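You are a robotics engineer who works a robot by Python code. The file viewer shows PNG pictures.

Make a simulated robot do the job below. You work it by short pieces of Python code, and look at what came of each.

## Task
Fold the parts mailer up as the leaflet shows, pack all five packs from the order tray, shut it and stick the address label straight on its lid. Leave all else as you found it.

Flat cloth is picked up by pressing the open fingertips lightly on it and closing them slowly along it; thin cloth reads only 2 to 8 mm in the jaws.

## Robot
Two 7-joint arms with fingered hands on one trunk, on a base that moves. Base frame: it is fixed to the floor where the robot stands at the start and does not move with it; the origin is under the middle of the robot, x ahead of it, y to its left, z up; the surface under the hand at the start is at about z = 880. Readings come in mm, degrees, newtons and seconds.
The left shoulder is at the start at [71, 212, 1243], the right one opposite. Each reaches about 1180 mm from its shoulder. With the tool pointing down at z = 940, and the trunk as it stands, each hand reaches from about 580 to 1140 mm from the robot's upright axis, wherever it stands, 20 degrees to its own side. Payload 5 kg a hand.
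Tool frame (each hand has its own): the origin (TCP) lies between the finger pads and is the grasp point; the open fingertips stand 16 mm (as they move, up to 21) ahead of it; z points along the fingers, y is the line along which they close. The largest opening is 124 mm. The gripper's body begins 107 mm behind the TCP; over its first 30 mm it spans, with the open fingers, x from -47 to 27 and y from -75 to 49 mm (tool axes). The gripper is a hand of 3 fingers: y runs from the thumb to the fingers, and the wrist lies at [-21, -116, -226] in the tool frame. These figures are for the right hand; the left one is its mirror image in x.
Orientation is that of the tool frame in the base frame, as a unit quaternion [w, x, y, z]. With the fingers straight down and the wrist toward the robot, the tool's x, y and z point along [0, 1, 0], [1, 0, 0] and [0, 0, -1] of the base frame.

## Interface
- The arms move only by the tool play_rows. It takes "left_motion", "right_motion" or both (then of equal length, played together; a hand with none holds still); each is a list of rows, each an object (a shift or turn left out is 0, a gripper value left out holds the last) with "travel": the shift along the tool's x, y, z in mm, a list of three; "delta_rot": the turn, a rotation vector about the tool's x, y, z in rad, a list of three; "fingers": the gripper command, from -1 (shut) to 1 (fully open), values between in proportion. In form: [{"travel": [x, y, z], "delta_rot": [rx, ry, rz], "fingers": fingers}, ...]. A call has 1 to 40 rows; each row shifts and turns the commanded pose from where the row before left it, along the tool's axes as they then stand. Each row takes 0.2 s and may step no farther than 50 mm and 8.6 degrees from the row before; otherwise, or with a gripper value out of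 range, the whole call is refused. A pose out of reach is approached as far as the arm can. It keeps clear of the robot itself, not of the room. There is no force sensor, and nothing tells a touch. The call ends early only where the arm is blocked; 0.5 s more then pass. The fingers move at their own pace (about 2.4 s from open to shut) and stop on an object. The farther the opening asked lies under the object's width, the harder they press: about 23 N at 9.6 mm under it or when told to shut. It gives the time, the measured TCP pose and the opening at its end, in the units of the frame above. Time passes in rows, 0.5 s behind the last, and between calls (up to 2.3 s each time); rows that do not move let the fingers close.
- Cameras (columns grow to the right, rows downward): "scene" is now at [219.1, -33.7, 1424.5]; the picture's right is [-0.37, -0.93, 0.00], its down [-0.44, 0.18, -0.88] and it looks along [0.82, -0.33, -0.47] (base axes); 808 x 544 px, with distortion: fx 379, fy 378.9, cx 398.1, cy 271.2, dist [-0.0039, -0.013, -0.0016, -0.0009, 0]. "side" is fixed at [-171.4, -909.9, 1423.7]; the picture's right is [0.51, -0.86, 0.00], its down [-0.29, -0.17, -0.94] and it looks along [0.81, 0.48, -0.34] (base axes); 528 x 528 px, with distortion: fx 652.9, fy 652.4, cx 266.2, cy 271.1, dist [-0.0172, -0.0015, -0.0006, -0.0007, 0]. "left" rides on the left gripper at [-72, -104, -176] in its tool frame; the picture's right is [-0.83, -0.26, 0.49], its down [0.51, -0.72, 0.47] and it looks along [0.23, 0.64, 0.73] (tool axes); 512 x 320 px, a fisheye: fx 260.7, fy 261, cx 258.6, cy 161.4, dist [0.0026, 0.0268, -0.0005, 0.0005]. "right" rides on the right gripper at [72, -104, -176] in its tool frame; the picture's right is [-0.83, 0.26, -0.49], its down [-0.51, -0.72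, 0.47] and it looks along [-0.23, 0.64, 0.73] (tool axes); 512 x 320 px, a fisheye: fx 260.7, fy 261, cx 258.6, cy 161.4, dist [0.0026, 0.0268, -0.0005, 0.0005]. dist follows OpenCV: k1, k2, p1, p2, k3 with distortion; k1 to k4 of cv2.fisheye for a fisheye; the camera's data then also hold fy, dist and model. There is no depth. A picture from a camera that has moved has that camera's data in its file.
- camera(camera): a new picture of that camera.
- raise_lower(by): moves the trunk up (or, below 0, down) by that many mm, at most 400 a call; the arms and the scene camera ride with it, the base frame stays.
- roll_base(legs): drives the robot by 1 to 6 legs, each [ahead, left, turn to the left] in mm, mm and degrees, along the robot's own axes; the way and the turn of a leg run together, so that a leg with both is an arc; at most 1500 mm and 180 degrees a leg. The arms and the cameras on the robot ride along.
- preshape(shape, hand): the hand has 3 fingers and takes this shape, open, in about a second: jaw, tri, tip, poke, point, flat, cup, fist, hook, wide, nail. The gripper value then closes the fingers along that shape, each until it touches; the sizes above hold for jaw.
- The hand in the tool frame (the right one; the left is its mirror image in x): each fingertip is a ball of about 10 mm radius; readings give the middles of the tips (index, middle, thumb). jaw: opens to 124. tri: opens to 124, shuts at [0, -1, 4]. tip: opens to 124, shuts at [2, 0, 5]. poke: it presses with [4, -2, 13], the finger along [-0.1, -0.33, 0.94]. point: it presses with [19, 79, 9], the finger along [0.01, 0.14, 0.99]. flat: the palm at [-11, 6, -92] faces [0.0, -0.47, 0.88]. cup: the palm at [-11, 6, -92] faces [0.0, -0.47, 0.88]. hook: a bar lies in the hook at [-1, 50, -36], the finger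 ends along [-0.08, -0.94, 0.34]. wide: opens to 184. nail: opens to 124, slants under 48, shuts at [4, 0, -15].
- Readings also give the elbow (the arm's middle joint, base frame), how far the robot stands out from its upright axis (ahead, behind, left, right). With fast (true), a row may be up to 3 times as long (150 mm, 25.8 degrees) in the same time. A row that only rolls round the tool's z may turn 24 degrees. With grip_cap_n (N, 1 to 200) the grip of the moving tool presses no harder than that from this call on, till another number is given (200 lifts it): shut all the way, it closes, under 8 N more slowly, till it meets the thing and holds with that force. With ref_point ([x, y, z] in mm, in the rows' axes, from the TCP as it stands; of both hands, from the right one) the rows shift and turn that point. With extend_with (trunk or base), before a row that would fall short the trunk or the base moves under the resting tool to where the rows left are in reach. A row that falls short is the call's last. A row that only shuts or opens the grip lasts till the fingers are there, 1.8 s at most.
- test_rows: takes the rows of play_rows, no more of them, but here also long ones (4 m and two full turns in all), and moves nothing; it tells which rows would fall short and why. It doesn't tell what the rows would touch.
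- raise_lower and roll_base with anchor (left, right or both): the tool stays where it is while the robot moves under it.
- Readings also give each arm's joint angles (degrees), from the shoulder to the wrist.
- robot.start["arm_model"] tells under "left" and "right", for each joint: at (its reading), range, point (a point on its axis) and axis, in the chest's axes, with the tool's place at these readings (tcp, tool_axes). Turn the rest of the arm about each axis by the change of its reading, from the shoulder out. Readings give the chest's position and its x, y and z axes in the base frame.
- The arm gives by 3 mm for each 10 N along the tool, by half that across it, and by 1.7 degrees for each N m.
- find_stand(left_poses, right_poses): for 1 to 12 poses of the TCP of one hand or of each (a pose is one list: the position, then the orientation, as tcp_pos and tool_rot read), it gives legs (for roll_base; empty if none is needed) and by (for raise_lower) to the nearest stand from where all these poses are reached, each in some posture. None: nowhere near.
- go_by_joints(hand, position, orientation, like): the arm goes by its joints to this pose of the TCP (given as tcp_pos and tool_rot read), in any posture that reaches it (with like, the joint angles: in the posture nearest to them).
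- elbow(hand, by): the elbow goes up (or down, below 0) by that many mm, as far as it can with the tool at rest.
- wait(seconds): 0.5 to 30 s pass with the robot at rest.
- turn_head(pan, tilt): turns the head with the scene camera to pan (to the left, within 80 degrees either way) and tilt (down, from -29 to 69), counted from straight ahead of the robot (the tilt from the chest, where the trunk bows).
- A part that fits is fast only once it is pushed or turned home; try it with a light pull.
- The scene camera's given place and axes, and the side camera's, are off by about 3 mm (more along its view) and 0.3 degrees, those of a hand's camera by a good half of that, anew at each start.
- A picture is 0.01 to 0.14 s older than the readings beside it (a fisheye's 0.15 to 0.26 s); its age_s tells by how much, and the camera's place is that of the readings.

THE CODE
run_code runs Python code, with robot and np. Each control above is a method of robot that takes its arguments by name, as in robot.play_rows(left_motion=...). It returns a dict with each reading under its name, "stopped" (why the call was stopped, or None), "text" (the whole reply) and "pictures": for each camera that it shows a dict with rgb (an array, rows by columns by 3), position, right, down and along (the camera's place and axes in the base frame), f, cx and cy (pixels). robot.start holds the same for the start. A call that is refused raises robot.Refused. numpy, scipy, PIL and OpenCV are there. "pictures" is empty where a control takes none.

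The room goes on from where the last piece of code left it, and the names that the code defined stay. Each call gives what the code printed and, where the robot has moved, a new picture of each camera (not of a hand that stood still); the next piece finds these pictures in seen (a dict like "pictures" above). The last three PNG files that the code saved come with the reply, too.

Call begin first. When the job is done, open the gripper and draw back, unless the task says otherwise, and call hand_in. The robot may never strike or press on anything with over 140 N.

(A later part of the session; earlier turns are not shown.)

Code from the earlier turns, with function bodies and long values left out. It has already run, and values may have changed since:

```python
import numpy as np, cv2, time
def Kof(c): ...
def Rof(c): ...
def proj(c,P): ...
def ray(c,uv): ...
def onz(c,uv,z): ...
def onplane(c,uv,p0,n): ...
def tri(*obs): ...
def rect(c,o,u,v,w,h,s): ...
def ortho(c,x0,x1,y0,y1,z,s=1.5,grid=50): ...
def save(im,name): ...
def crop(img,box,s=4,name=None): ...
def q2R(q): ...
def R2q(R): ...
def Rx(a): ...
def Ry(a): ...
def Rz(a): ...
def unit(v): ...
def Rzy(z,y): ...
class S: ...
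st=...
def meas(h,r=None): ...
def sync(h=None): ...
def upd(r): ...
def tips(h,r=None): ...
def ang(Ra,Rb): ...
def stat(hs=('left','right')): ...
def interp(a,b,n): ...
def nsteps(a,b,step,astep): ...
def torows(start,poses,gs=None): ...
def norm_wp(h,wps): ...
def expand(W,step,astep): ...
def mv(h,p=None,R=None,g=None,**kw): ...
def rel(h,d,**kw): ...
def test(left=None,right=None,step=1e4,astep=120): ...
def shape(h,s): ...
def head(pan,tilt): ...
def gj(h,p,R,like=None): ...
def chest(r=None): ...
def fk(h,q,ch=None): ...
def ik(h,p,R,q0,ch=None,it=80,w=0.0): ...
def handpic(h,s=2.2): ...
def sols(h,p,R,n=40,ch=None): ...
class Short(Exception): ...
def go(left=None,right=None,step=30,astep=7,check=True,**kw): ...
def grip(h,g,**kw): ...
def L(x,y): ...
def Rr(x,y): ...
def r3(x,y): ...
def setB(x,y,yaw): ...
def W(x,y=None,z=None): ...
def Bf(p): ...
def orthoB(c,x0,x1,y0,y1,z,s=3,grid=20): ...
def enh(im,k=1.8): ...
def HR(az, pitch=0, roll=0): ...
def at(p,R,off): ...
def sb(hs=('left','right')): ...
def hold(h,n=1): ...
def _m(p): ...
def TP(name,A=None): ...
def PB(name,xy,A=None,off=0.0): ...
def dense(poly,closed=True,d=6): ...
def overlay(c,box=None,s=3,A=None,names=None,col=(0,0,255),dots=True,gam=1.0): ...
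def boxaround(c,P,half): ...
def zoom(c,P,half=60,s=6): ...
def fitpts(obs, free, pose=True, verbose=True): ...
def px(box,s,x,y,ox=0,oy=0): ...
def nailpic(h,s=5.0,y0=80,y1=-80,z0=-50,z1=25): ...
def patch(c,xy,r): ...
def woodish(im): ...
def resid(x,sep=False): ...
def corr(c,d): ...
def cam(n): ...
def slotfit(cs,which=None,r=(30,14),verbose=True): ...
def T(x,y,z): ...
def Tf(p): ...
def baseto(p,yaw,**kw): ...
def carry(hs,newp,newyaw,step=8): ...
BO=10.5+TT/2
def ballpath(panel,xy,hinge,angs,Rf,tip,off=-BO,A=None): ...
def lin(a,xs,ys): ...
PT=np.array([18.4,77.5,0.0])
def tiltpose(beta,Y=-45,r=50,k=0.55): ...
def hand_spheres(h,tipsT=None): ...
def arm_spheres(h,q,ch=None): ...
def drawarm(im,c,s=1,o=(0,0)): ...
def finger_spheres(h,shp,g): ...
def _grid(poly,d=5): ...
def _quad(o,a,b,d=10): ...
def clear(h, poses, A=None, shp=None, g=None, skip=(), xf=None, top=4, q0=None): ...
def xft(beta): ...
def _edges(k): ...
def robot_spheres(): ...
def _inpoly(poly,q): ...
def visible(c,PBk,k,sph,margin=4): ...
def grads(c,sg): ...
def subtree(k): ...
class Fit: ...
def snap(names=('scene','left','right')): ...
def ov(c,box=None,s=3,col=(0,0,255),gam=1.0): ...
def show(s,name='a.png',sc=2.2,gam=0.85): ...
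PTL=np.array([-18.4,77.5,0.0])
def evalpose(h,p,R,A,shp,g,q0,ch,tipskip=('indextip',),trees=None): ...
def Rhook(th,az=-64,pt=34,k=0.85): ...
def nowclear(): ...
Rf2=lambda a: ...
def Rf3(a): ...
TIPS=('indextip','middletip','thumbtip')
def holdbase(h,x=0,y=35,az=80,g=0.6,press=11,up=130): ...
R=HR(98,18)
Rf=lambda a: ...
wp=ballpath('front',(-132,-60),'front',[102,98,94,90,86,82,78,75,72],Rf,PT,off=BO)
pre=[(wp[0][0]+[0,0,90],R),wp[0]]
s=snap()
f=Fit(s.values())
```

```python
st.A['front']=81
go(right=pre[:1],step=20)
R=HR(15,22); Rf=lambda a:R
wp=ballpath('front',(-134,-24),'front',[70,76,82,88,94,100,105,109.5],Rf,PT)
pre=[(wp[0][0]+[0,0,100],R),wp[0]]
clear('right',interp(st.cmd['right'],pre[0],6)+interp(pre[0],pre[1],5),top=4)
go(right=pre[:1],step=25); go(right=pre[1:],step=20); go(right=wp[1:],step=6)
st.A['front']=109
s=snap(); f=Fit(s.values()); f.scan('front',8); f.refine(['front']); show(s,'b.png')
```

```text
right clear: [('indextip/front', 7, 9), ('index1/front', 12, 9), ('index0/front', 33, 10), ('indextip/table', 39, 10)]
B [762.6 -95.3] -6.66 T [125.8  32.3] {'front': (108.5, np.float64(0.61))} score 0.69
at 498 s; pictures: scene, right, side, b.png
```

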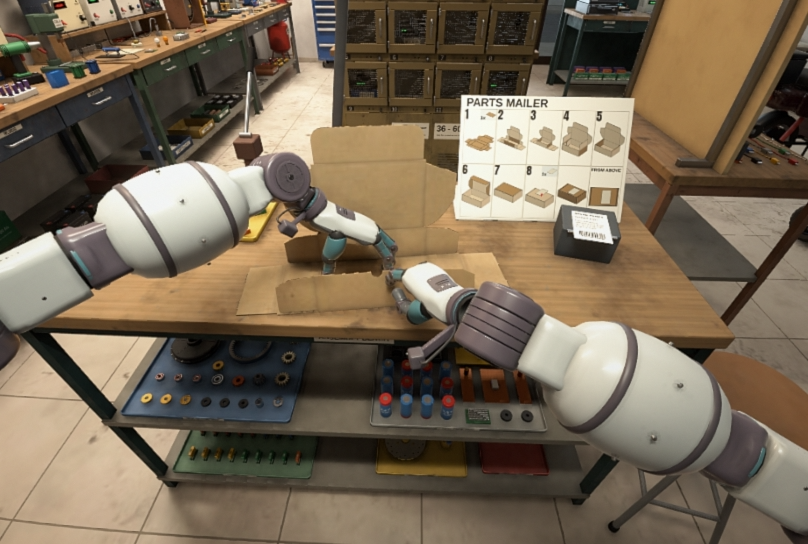

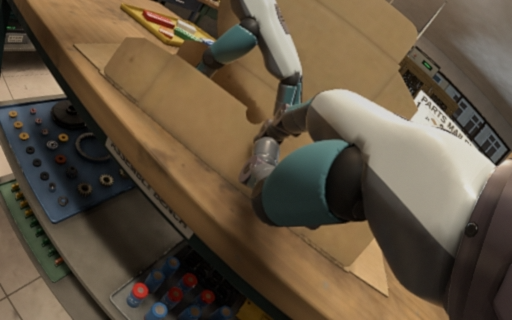

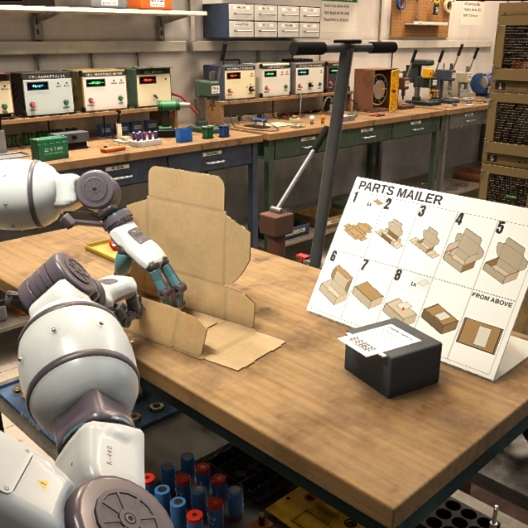

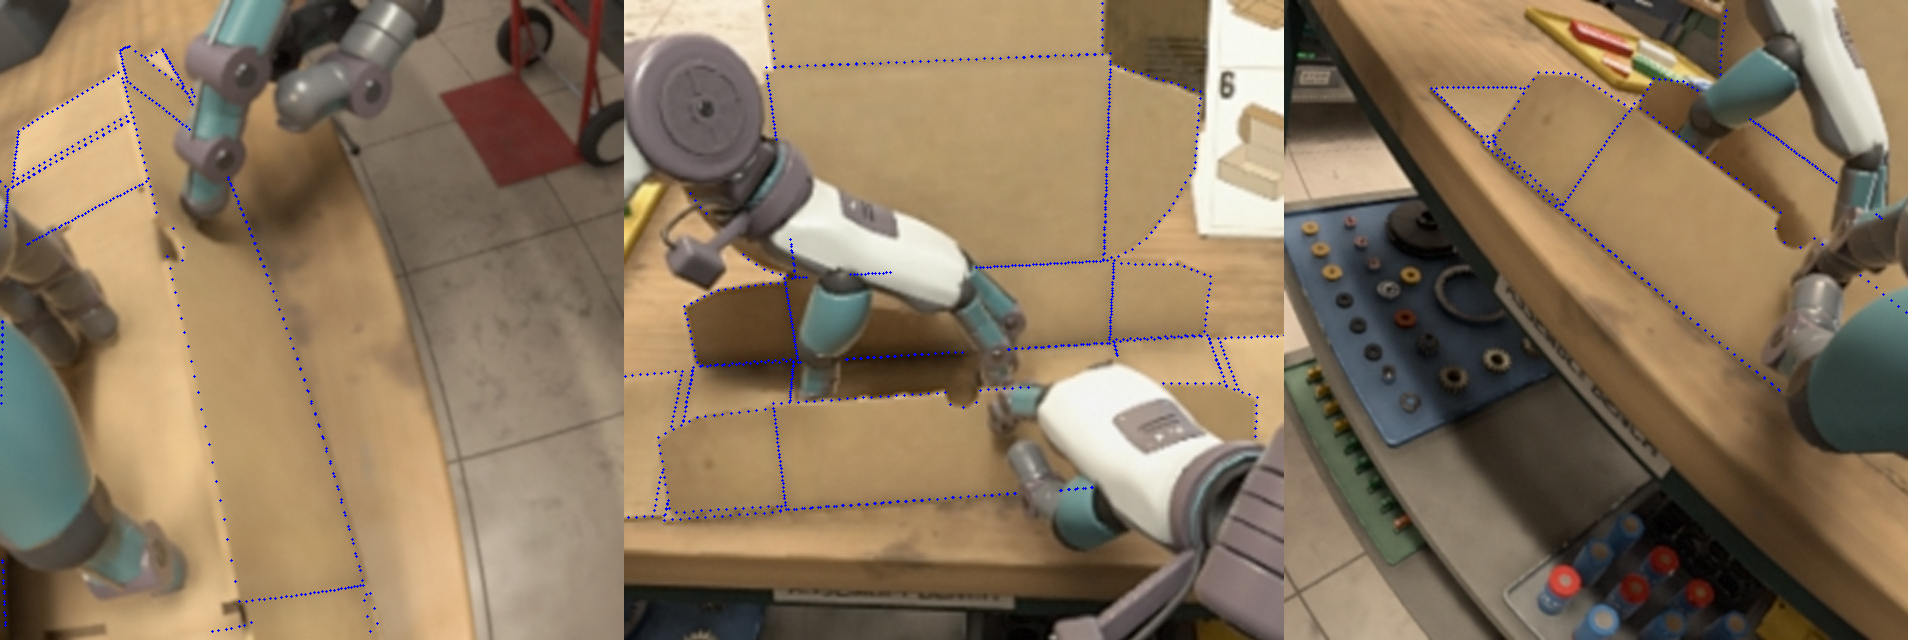

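```python
upd(robot.wait(seconds=25))
go(right=wp[::-1],step=8); st.A['front']=89
s=snap(); f=Fit(s.values()); f.scan('front',10); f.refine(['front','back']); 
save(np.hstack([ov(s['left'],(200,0,512,320),3),ov(s['right'],(0,0,312,320),3)]),'a.png')
```

```text
B [761.6 -95.3] -6.49 T [124.9  32. ] {'front': (90.0, np.float64(0.74)), 'back': (88.5, np.float64(0.66))} score 0.72
at 525 s; pictures: scene, right, side, a.png
```

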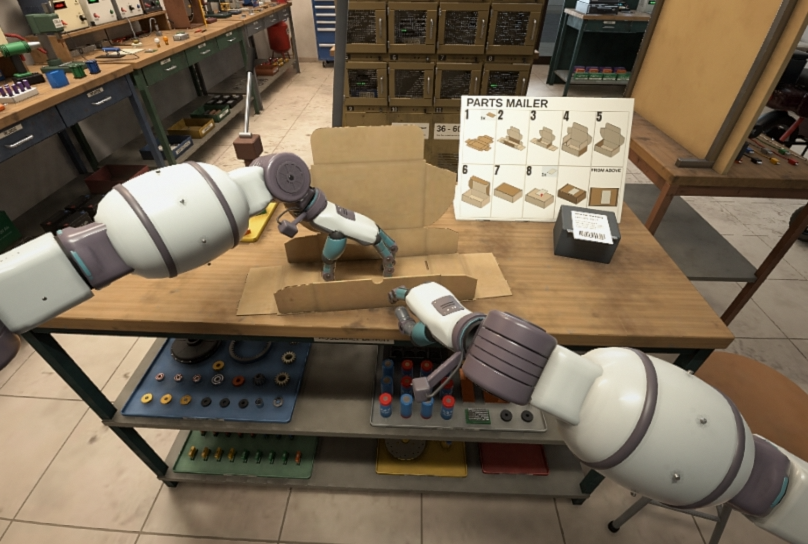

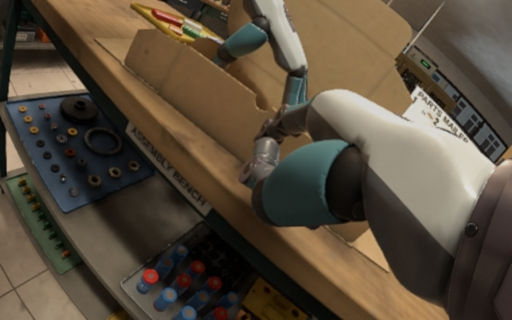

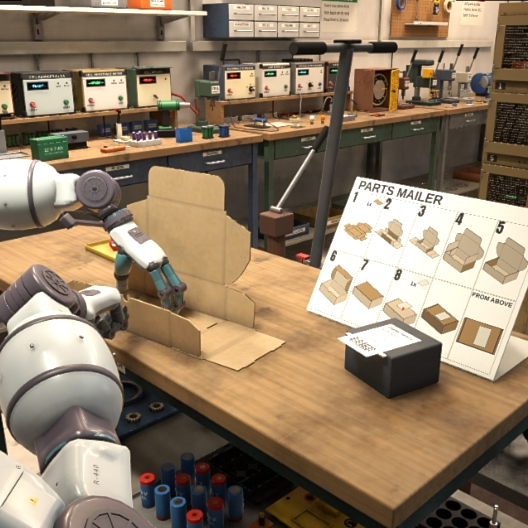

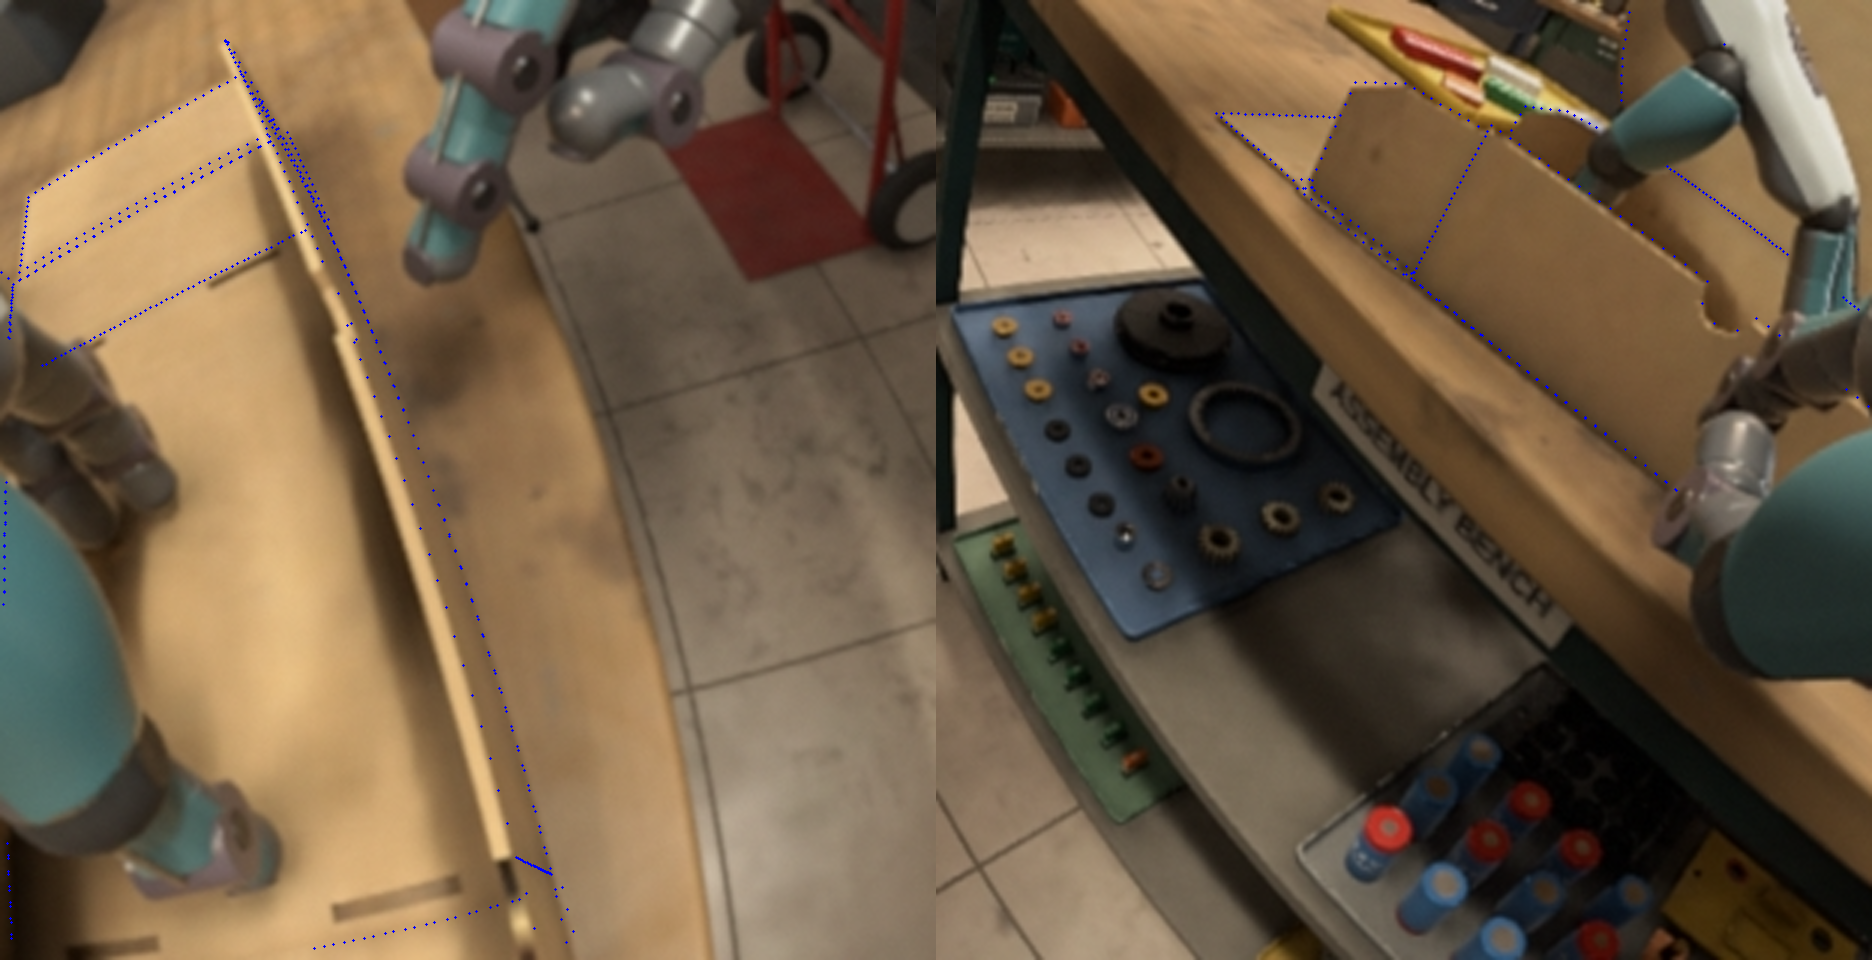

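```python
st.A['front']=91
def earplan(h,which,amax=117,a0=-12):
    sg=1 if h=='left' else -1; k='e'+which+('L' if h=='left' else 'R'); tip=PTL if h=='left' else PT
    Rf=(lambda a: HR(-sg*lin(a,[0,110],[45,80]),22)) if which=='F' else (lambda a: HR(-sg*lin(a,[0,110],[97,80]),22))
    xy=((-104 if which=='F' else 104),sg*170); angs=list(np.arange(a0,amax,8))+[amax]
    wp=ballpath(k,xy,k,angs,Rf,tip); return k,angs,wp
for w in 'FB':
    k,angs,wp=earplan('right',w)
    clear('right',wp[2:],A=[{k:a,'eFR':a if w=='F' else 94} for a in angs[2:]],skip=(('indextip',k),),top=7); print(test(right=[(wp[0][0]+[0,0,120],wp[0][1])]+wp))
k,angs,wp=earplan('right','F')
pre=[(wp[0][0]+st.BR@[-15,0,20],wp[0][1]),wp[0]]
clear('right',interp(st.cmd['right'],pre[0],8)+interp(pre[0],pre[1],3),top=4)
```

```text
right clear: [('index1/eFR', 3, 0), ('indextip/base', 13, 13), ('indextip/sR', 13, 10), ('indextip/table', 16, 12), ('index0/eFR', 18, 0), ('thumb1/tR', 18, 11), ('thumb1/sR', 18, 12)]
every row is in reach
right fingertips at the last pose, as now bent (base frame): [[726.0, -193.0, 908.0], [728.0, -305.0, 940.0], [708.0, -241.0, 923.0]]
right clear: [('IK/fail', -69, 15), ('index1/eBR', 0, 0), ('index0/eBR', 8, 0), ('wristj/disp', 12, 12), ('index1/eFR', 14, 13), ('indextip/sR', 14, 1), ('indextip/eFR', 15, 13)]
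right hand would fall short: row 1, 2, 3, 4, 5, 6, 7 (row 1: the arm is stretched; short by 32.0 mm and 7.0 degrees; another posture of the arm reaches the last pose; with extend_with the robot looks for a place from which the rows are in reach)
right fingertips at the last pose, as now bent (base frame): [[774.0, -199.0, 909.0], [776.0, -310.0, 942.0], [756.0, -246.0, 925.0]]
right clear: [('indextip/eFR', 10, 10), ('index1/eFR', 14, 10), ('indextip/table', 17, 10), ('indextip/front', 17, 0)]
at 525 s; pictures: scene, side
```

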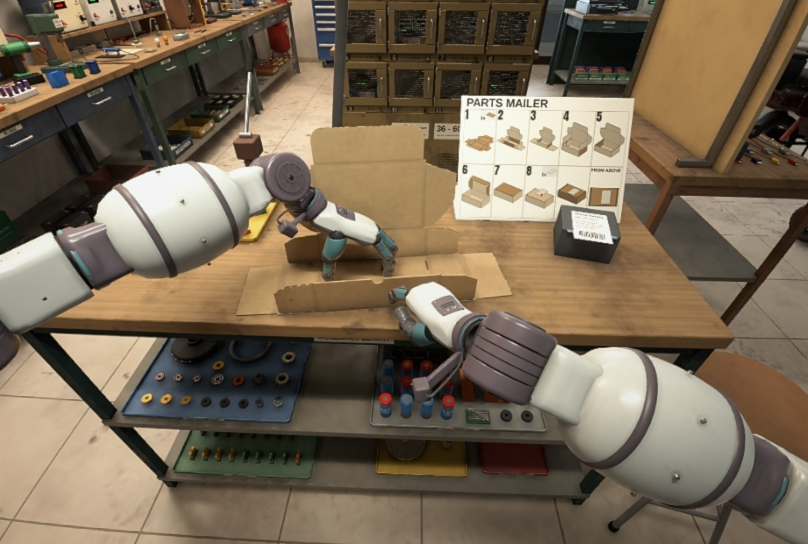

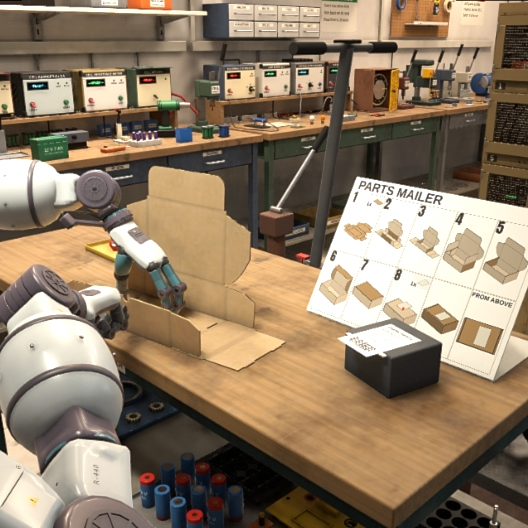

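```python
go(right=pre,step=20); go(right=wp[1:],step=8); nowclear(); sb()
st.A['eFR']=113
s=snap(); f=Fit(s.values()); f.scan('front',6,names=['front']); f.scan('eFR',15); f.refine(['front','eFR']); show(s)
```

```text
left table 69 thenar {'leaflet': 377, 'disp': 470} elbow [508.5, 403.3, 1122.4]
right table 26 thenar {'leaflet': 223, 'disp': 56} elbow [254.9, -531.2, 1058.8]
L B [ 5.7 36.  17.5] err [ 0.7 -0.5  6.5] 0.8deg open 98.4 tipsB [[8.7, -23.4, 13.2], [31.8, -19.9, 14.8], [-5.2, 95.5, 12.7]] j [98, 37, -75, 82, 96, -59, -37]
R B [ -17.8 -176.5   -0.6] err [0.1 0.9 0.6] 0.2deg open 118.8 tipsB [[-24.1, -101.8, 27.7], [-10.1, -213.1, 60.7], [-36.4, -151.2, 43.3]] j [86, 40, -61, 72, 120, -64, -73]
B [761.6 -95.8] -6.14 T [125.   31.5] {'front': (89.5, np.float64(0.76)), 'eFR': (119.0, np.float64(0.75))} score 0.74
at 534 s; pictures: scene, right, side, a.png
```

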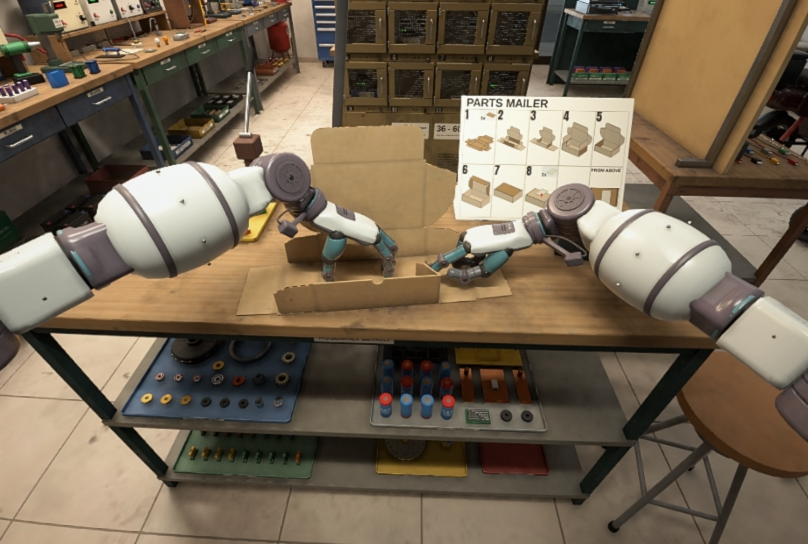

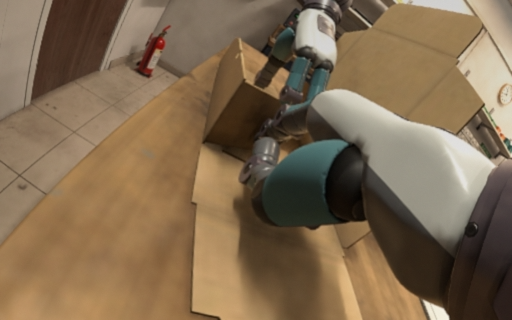

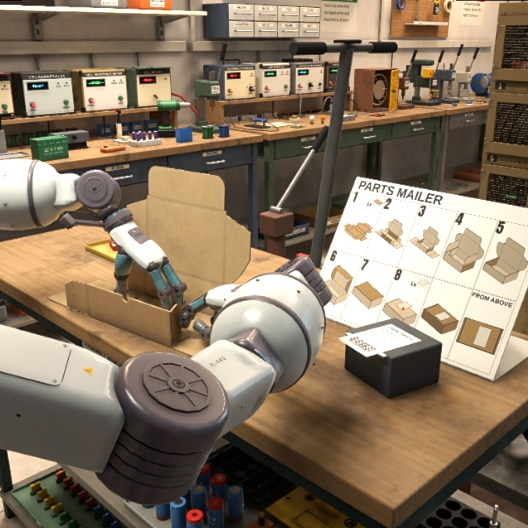

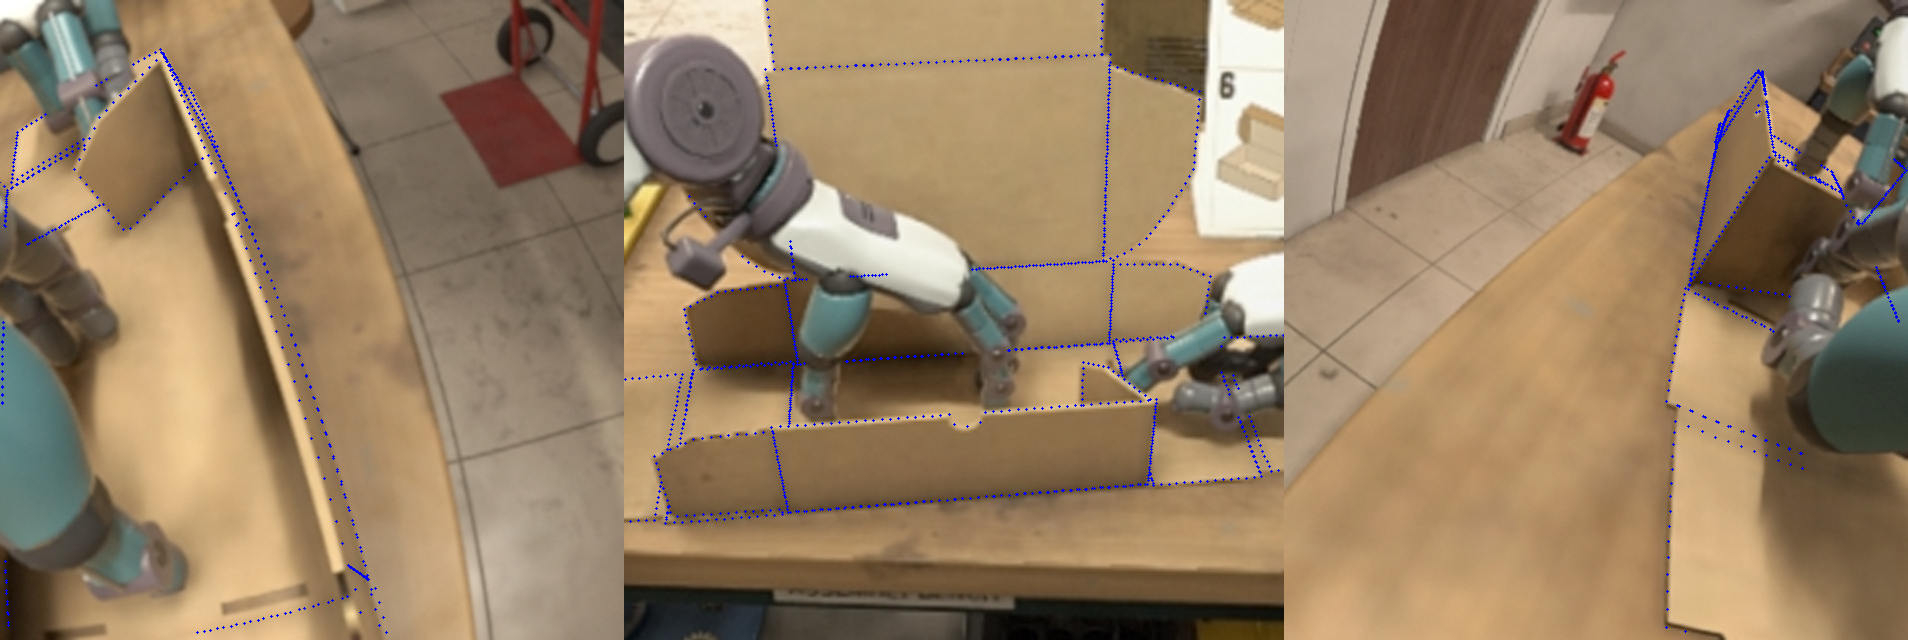

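```python
upd(robot.wait(seconds=12))
go(right=wp[::-1][1:7],step=8); rel('right',st.BR@[0,-15,0]); st.A['eFR']=94
s=snap(); f=Fit(s.values()); f.scan('eFR',15); f.refine(['front','eFR']); show(s)
```

```text
B [761.6 -95.3] -6.49 T [124.9  32. ] {'front': (89.0, np.float64(0.87)), 'eFR': (96.0, np.float64(0.81))} score 0.79
at 549 s; pictures: scene, right, side, a.png
```

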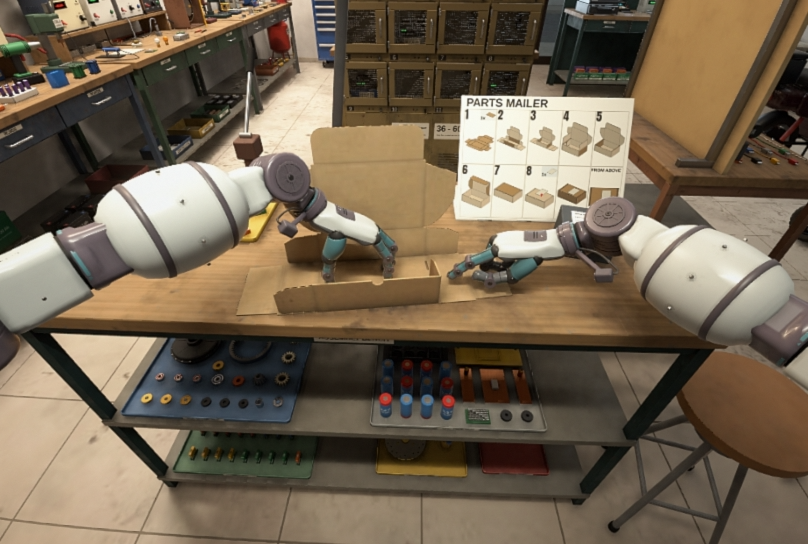

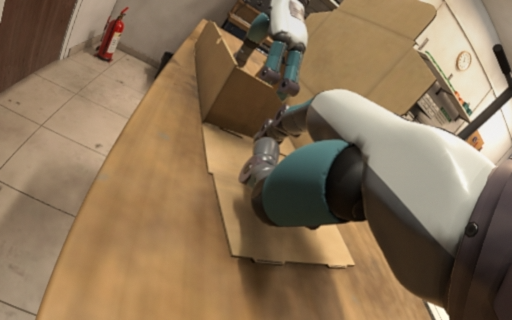

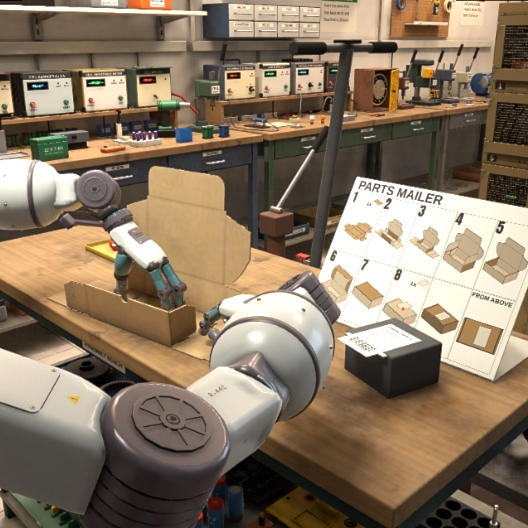

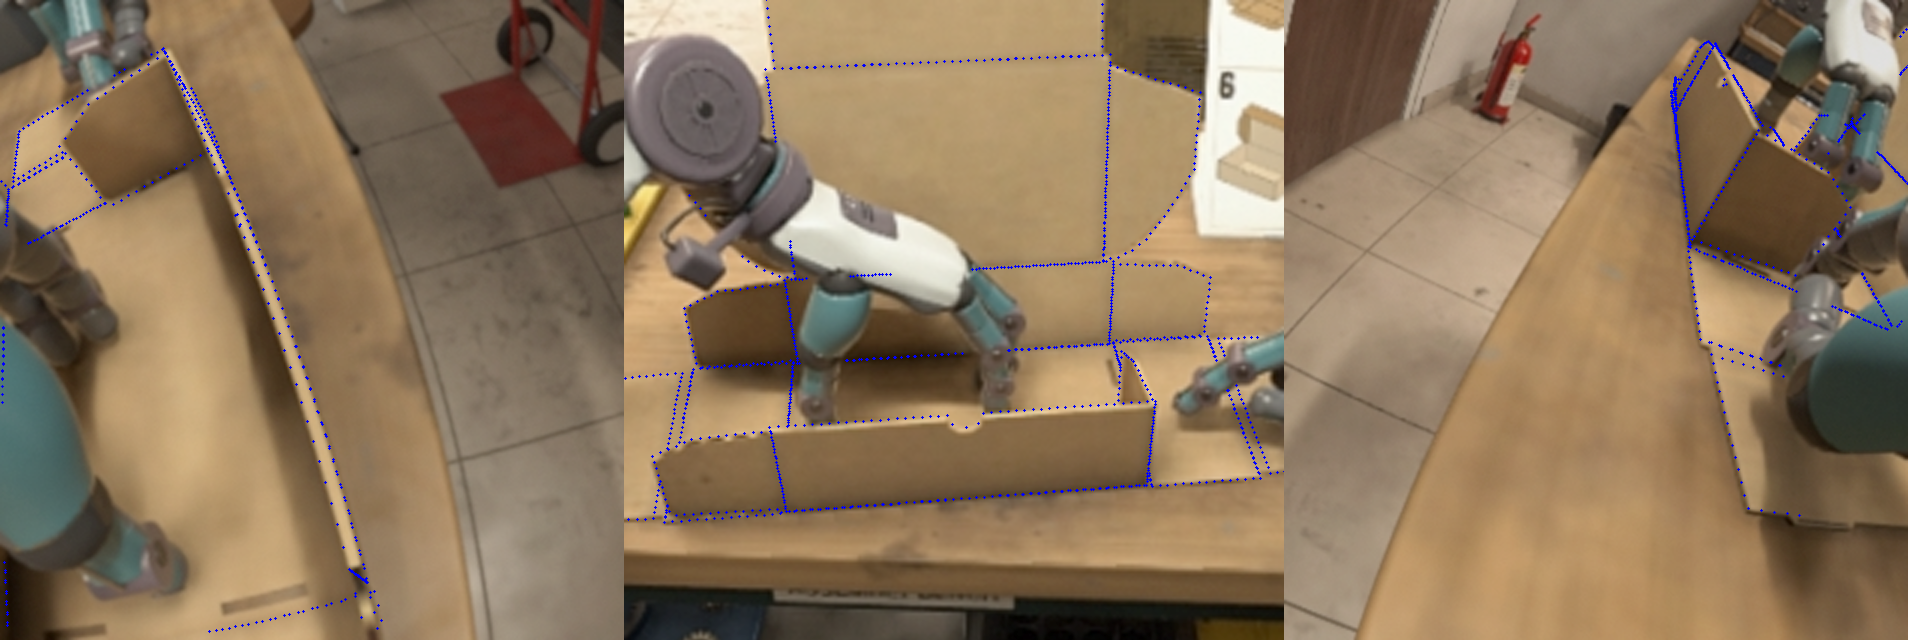

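```python
go(left=[(st.cmd['left'][0]+[0,0,110],),(W(-110,200,170),HR(-50))],right=[(st.cmd['right'][0]+[0,0,110],),(W(-110,-230,170),HR(50,10))],step=25)
r=upd(robot.roll_base(legs=[[90,0,0]])); sync(); print(r['robot x, y, heading'],Tf([*r['robot x, y, heading'][:2],0]))
head(0,45)
s=snap(); f=Fit(s.values()); f.refine(['front','eFR','back','lid']); show(s)
def earplan(h,which,amax=116,a0=-12):
    sg=1 if h=='left' else -1; k='e'+which+('L' if h=='left' else 'R'); tip=PTL if h=='left' else PT
    Rf=(lambda a: HR(-sg*lin(a,[0,110],[45,80]),18)) if which=='F' else (lambda a: HR(-sg*lin(a,[0,110],[95,80]),14))
    xy=((-104 if which=='F' else 106),sg*172); angs=list(np.arange(a0,amax,8))+[amax]
    wp=ballpath(k,xy,k,angs,Rf,tip); return k,angs,wp
k,angs,wp=earplan('right','B')
clear('right',wp[2:],A=[{k:a} for a in angs[2:]],skip=(('indextip',k),),top=9)
pre=[(wp[0][0]+st.BR@[-60,-60,100],wp[0][1]),(wp[0][0]+st.BR@[0,-45,40],wp[0][1]),(wp[0][0]+st.BR@[0,-15,5],wp[0][1]),wp[0]]
clear('right',interp(st.cmd['right'],pre[0],6)+interp(pre[0],pre[1],5)+interp(pre[1],pre[2],5)+wp[:1],top=6); print(test(right=pre+wp))
```

```text
[48.2, 19.6, -12.4] [-594.1  -40.  -880. ]
B [761.1 -95.3] -6.49 T [124.4  31.9] {'front': (86.0, np.float64(0.91)), 'eFR': (94.0, np.float64(0.76)), 'back': (88.0, np.float64(0.88)), 'lid': (-4.0, 0.0)} score 0.82
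right clear: [('index1/eBR', 0, 0), ('index0/eBR', 8, 0), ('index1/eFR', 16, 13), ('indextip/sR', 16, 1), ('indextip/eFR', 16, 13), ('indextip/base', 18, 14), ('indextip/table', 18, 0), ('thumbtip/eBR', 20, 0), ('palm/wR', 21, 14)]
right clear: [('index1/eBR', 12, 16), ('indextip/eBR', 12, 14), ('index0/eBR', 17, 16), ('indextip/table', 18, 16), ('thumbtip/eBR', 22, 16), ('indextip/sR', 23, 16)]
every row is in reach
right fingertips at the last pose, as now bent (base frame): [[772.0, -200.0, 912.0], [775.0, -307.0, 959.0], [755.0, -245.0, 935.0]]
at 555 s; pictures: scene, right, left, side, a.png
```

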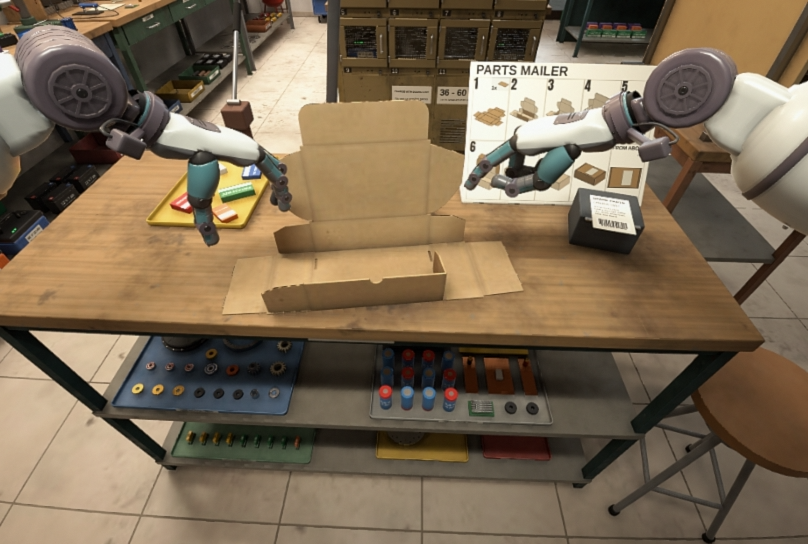

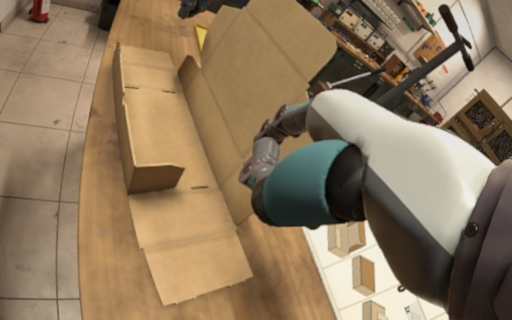

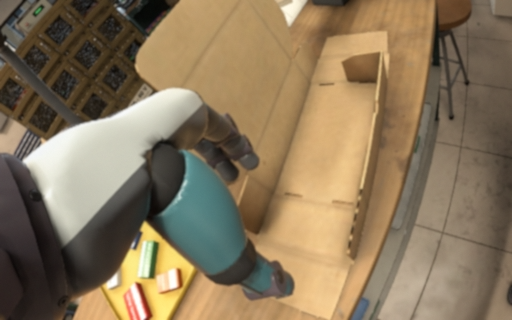

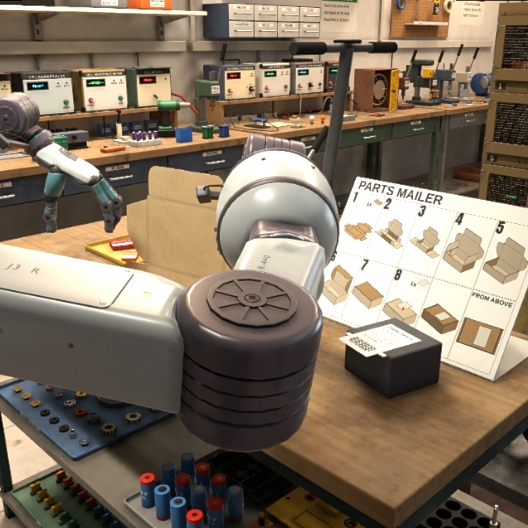

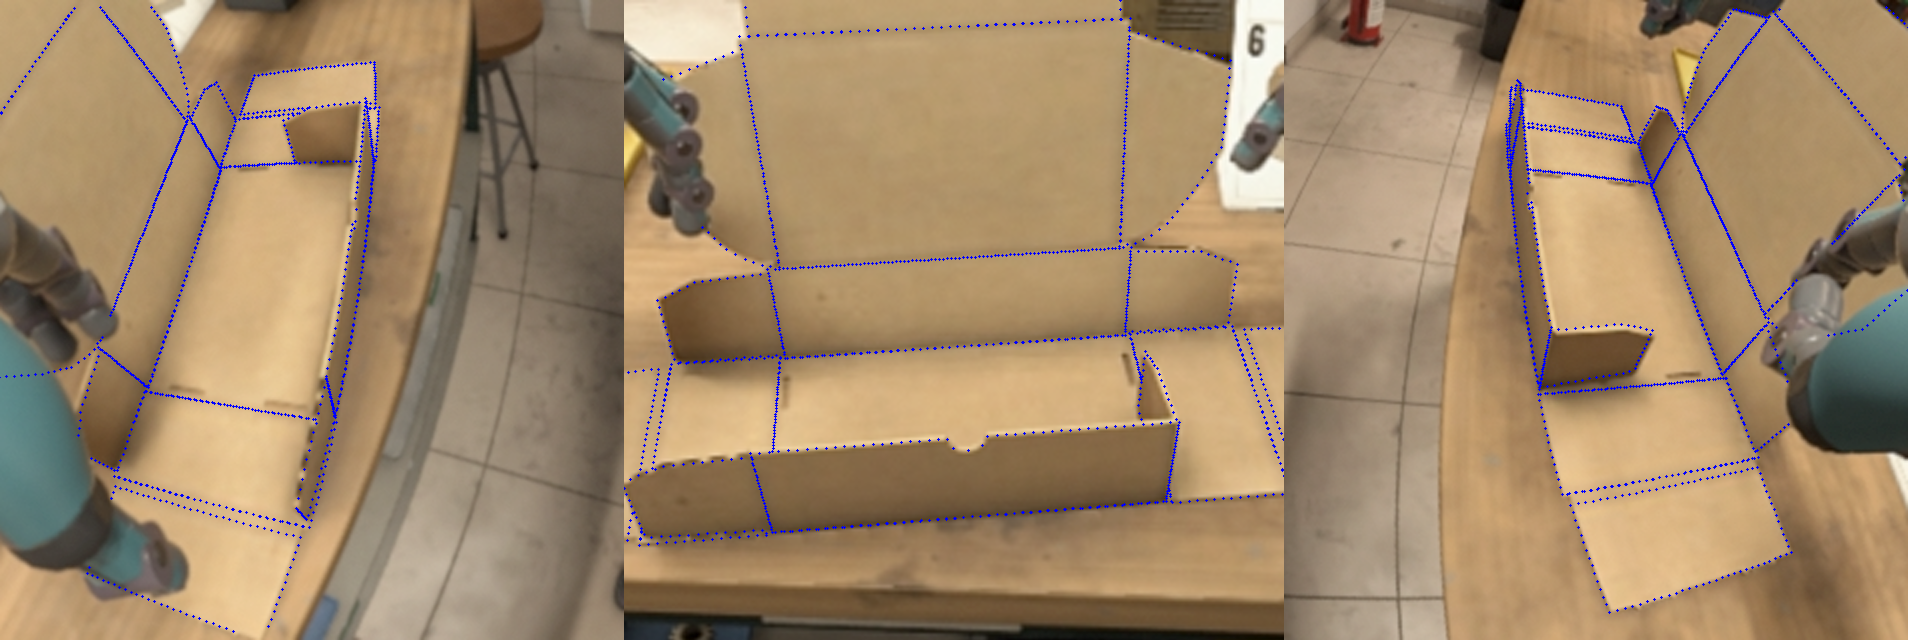

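```python
holdbase('left',x=0)
go(right=pre[:2],step=25); go(right=pre[2:],step=12); nowclear(); go(right=wp[1:],step=8); nowclear()
st.A['eBR']=116
s=snap(); f=Fit(s.values()); f.scan('eBR',15); f.refine(['back','eBR','lid','front','eFR']); show(s,'b.png')
upd(robot.wait(seconds=15))
go(right=wp[::-1][1:7],step=8); rel('right',st.BR@[0,-20,0]); st.A['eBR']=94
s=snap(); f=Fit(s.values()); f.scan('eBR',15); f.refine(['back','eBR','lid','front','eFR']); show(s)
```

```text
left clear: [('thumbtip/sL', 23, 9), ('thumb1/sL', 35, 9), ('middle0/back', 38, 9), ('middle1/back', 38, 9)]
left table 69 thenar {'leaflet': 378, 'disp': 468} elbow [563.3, 446.3, 1124.1]
right table 48 thenar {'leaflet': 74, 'disp': 71} elbow [438.0, -481.5, 1109.4]
left table 68 thenar {'leaflet': 378, 'disp': 468} elbow [560.7, 442.2, 1124.1]
right table 52 thenar {'leaflet': 200, 'disp': 80} elbow [320.7, -575.4, 1081.4]
B [762.1 -96.8] -6.49 T [125.7  30.7] {'back': (88.0, np.float64(0.72)), 'eBR': (117.0, np.float64(0.61)), 'lid': (-4.0, 0.0), 'front': (86.0, np.float64(0.82)), 'eFR': (90.0, np.float64(0.72))} score 0.78
B [762.1 -96.3] -6.31 T [125.6  31.2] {'back': (86.0, np.float64(0.56)), 'eBR': (91.0, np.float64(0.69)), 'lid': (-6.0, 0.0), 'front': (86.0, np.float64(0.86)), 'eFR': (89.5, np.float64(0.69))} score 0.78
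at 590 s; pictures: scene, right, left, side, b.png, a.png
```

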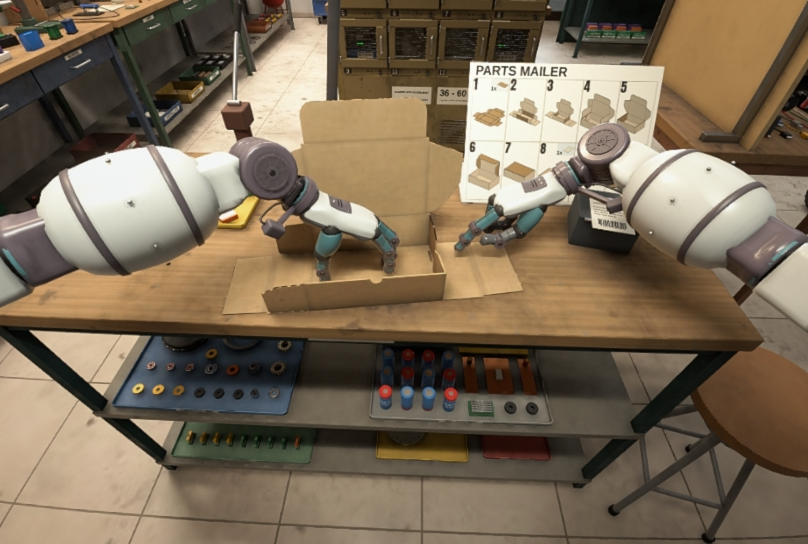

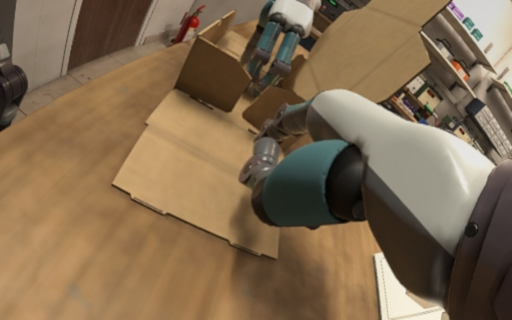

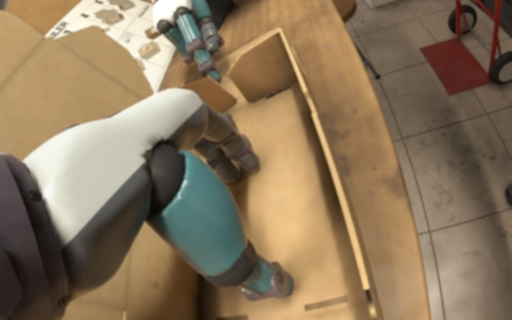

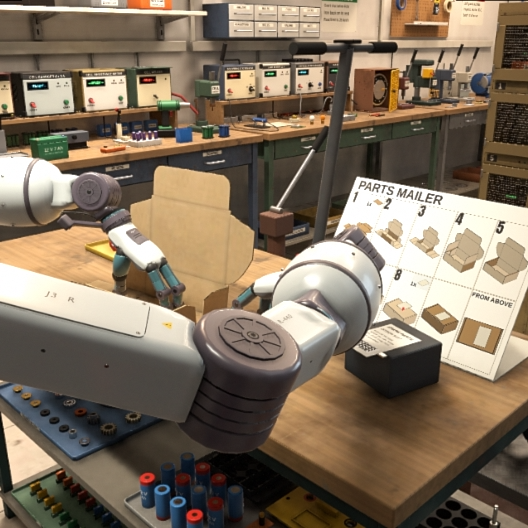

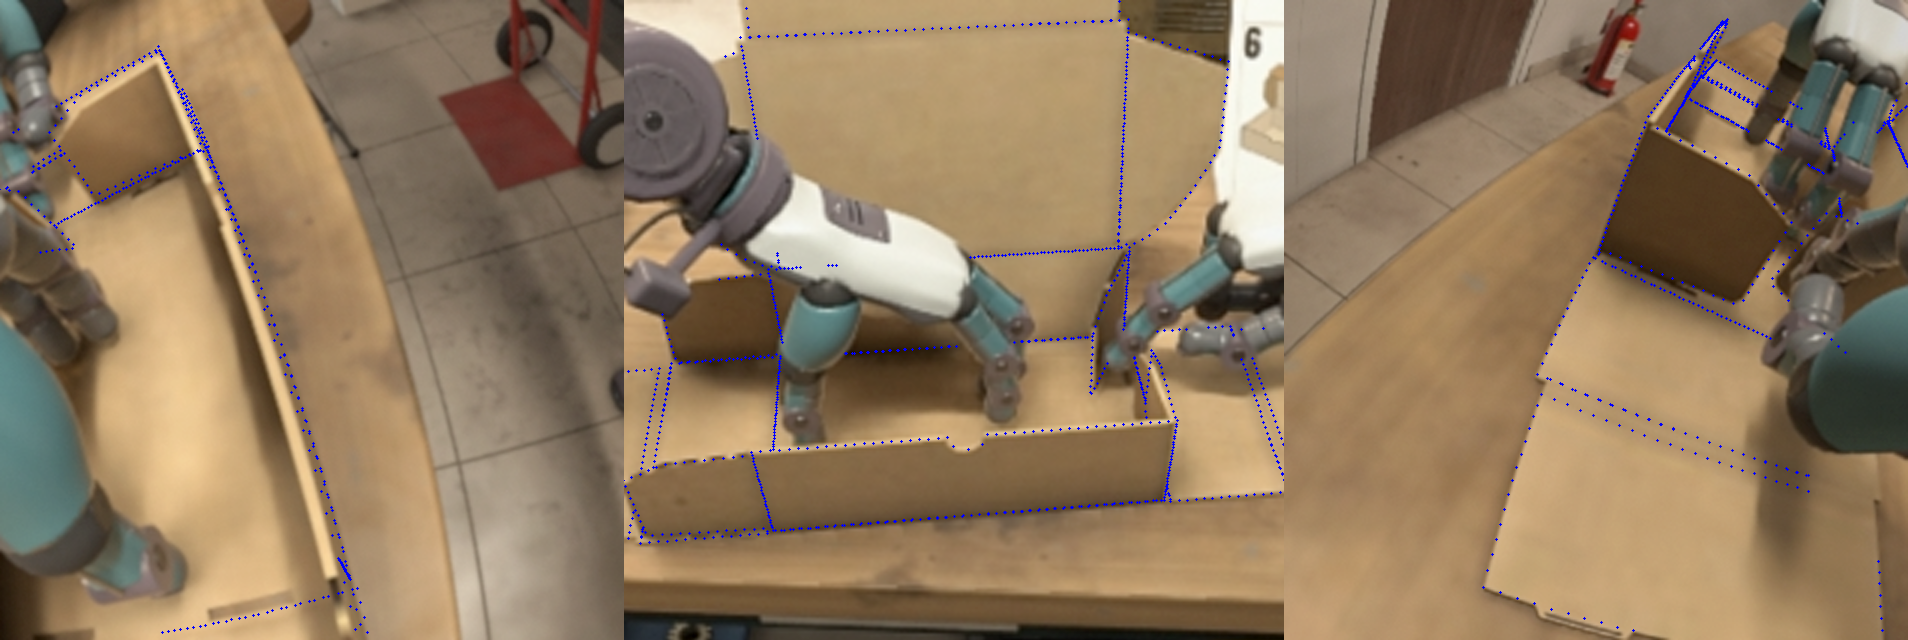

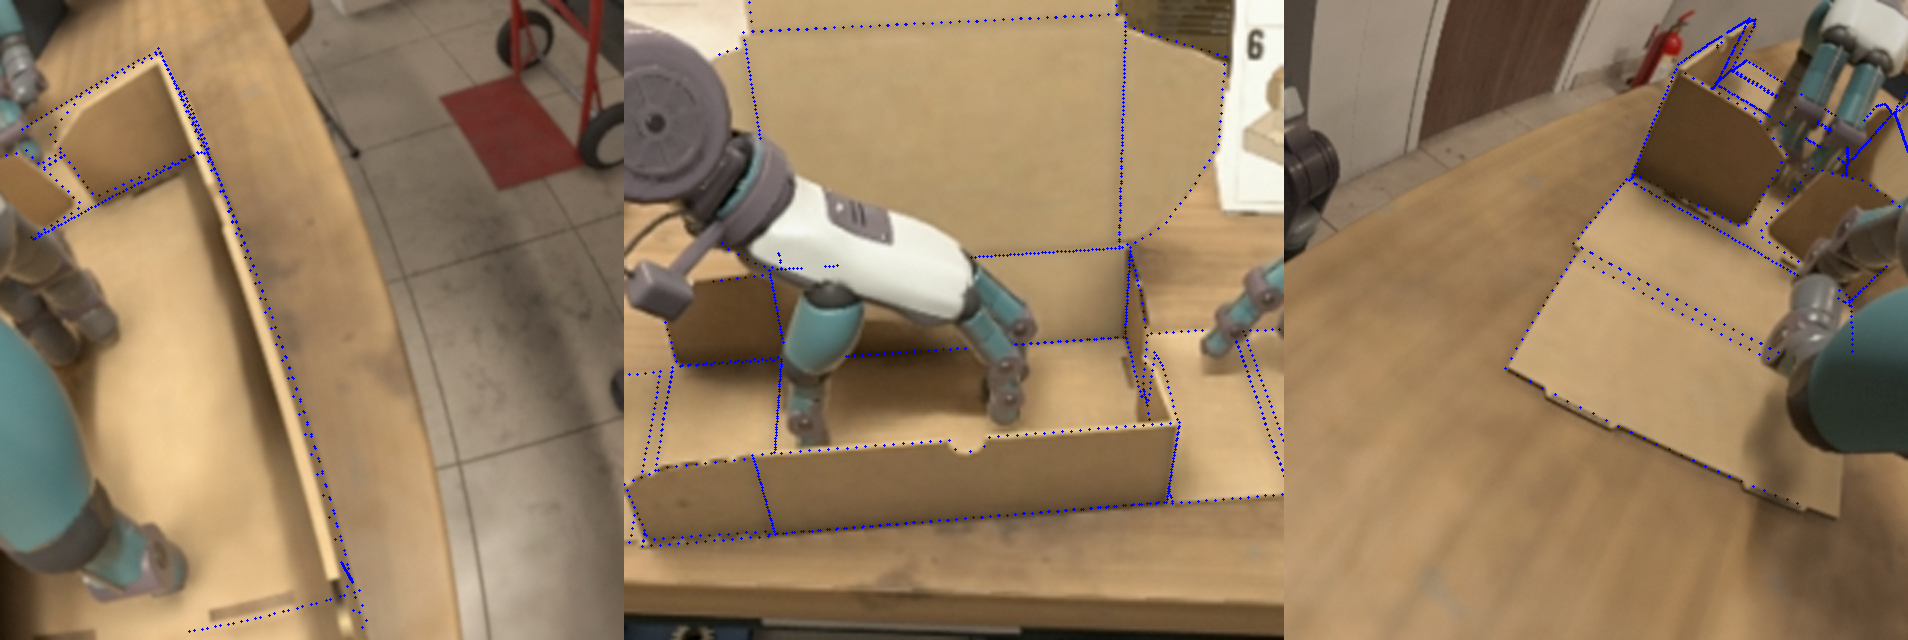

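```python
st.A.update(front=87.5,back=87.5,eFR=92,eBR=92,lid=-5)
go(left=[(st.cmd['left'][0]+[0,0,110],),(W(-110,220,150),HR(-50,10))],right=[(st.cmd['right'][0]+st.BR@[-20,-10,60],),(W(-40,-230,150),HR(70,5))],step=25)
shape('left','point'); shape('right','jaw')
holdbase('right',x=0,y=25,g=0.45)
print(st.last['left_fingertips'])
s=snap(); f=Fit(s.values()); f.refine(['back','eBR','lid','front','eFR']); show(s)
for w in 'FB':
    k,angs,wp=earplan('left',w,118)
    clear('left',wp[2:],A=[{k:a,'eFL':a if w=='F' else 94} for a in angs[2:]],skip=(('indextip',k),),top=7); print(test(left=[(wp[0][0]+[0,0,120],wp[0][1])]+wp))
```

```text
right clear: [('thumb1/eFR', 18, 8), ('thumbtip/eFR', 21, 8), ('thumb1/eBR', 22, 9), ('thumbtip/eBR', 24, 9)]
[[-18.1, 77.5, -0.3], [13.4, -7.4, -68.8], [-22.4, 36.5, -31.4]]
B [761.6 -94.8] -6.49 T [124.7  32.5] {'back': (85.5, np.float64(0.59)), 'eBR': (90.0, np.float64(0.58)), 'lid': (-4.5, 0.0), 'front': (86.0, np.float64(0.92)), 'eFR': (94.5, np.float64(0.77))} score 0.80
left clear: [('index1/eFL', 2, 0), ('index0/eFL', 14, 0), ('indextip/sL', 14, 1), ('indextip/table', 16, 0), ('indextip/base', 18, 15), ('indextip/tL', 21, 1), ('index1/sL', 24, 1)]
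every row is in reach
left fingertips at the last pose, as now bent (base frame): [[749.0, 8.0, 911.0], [775.0, 113.0, 950.0], [742.0, 56.0, 929.0]]
left clear: [('index1/eBL', -1, 0), ('index0/eBL', 7, 0), ('indextip/sL', 16, 1), ('index1/eFL', 17, 13), ('indextip/eFL', 18, 13), ('indextip/table', 18, 0), ('thumbtip/eBL', 20, 0)]
every row is in reach
left fingertips at the last pose, as now bent (base frame): [[799.0, 2.0, 913.0], [825.0, 104.0, 959.0], [791.0, 49.0, 934.0]]
at 603 s; pictures: scene, right, left, side, a.png
```

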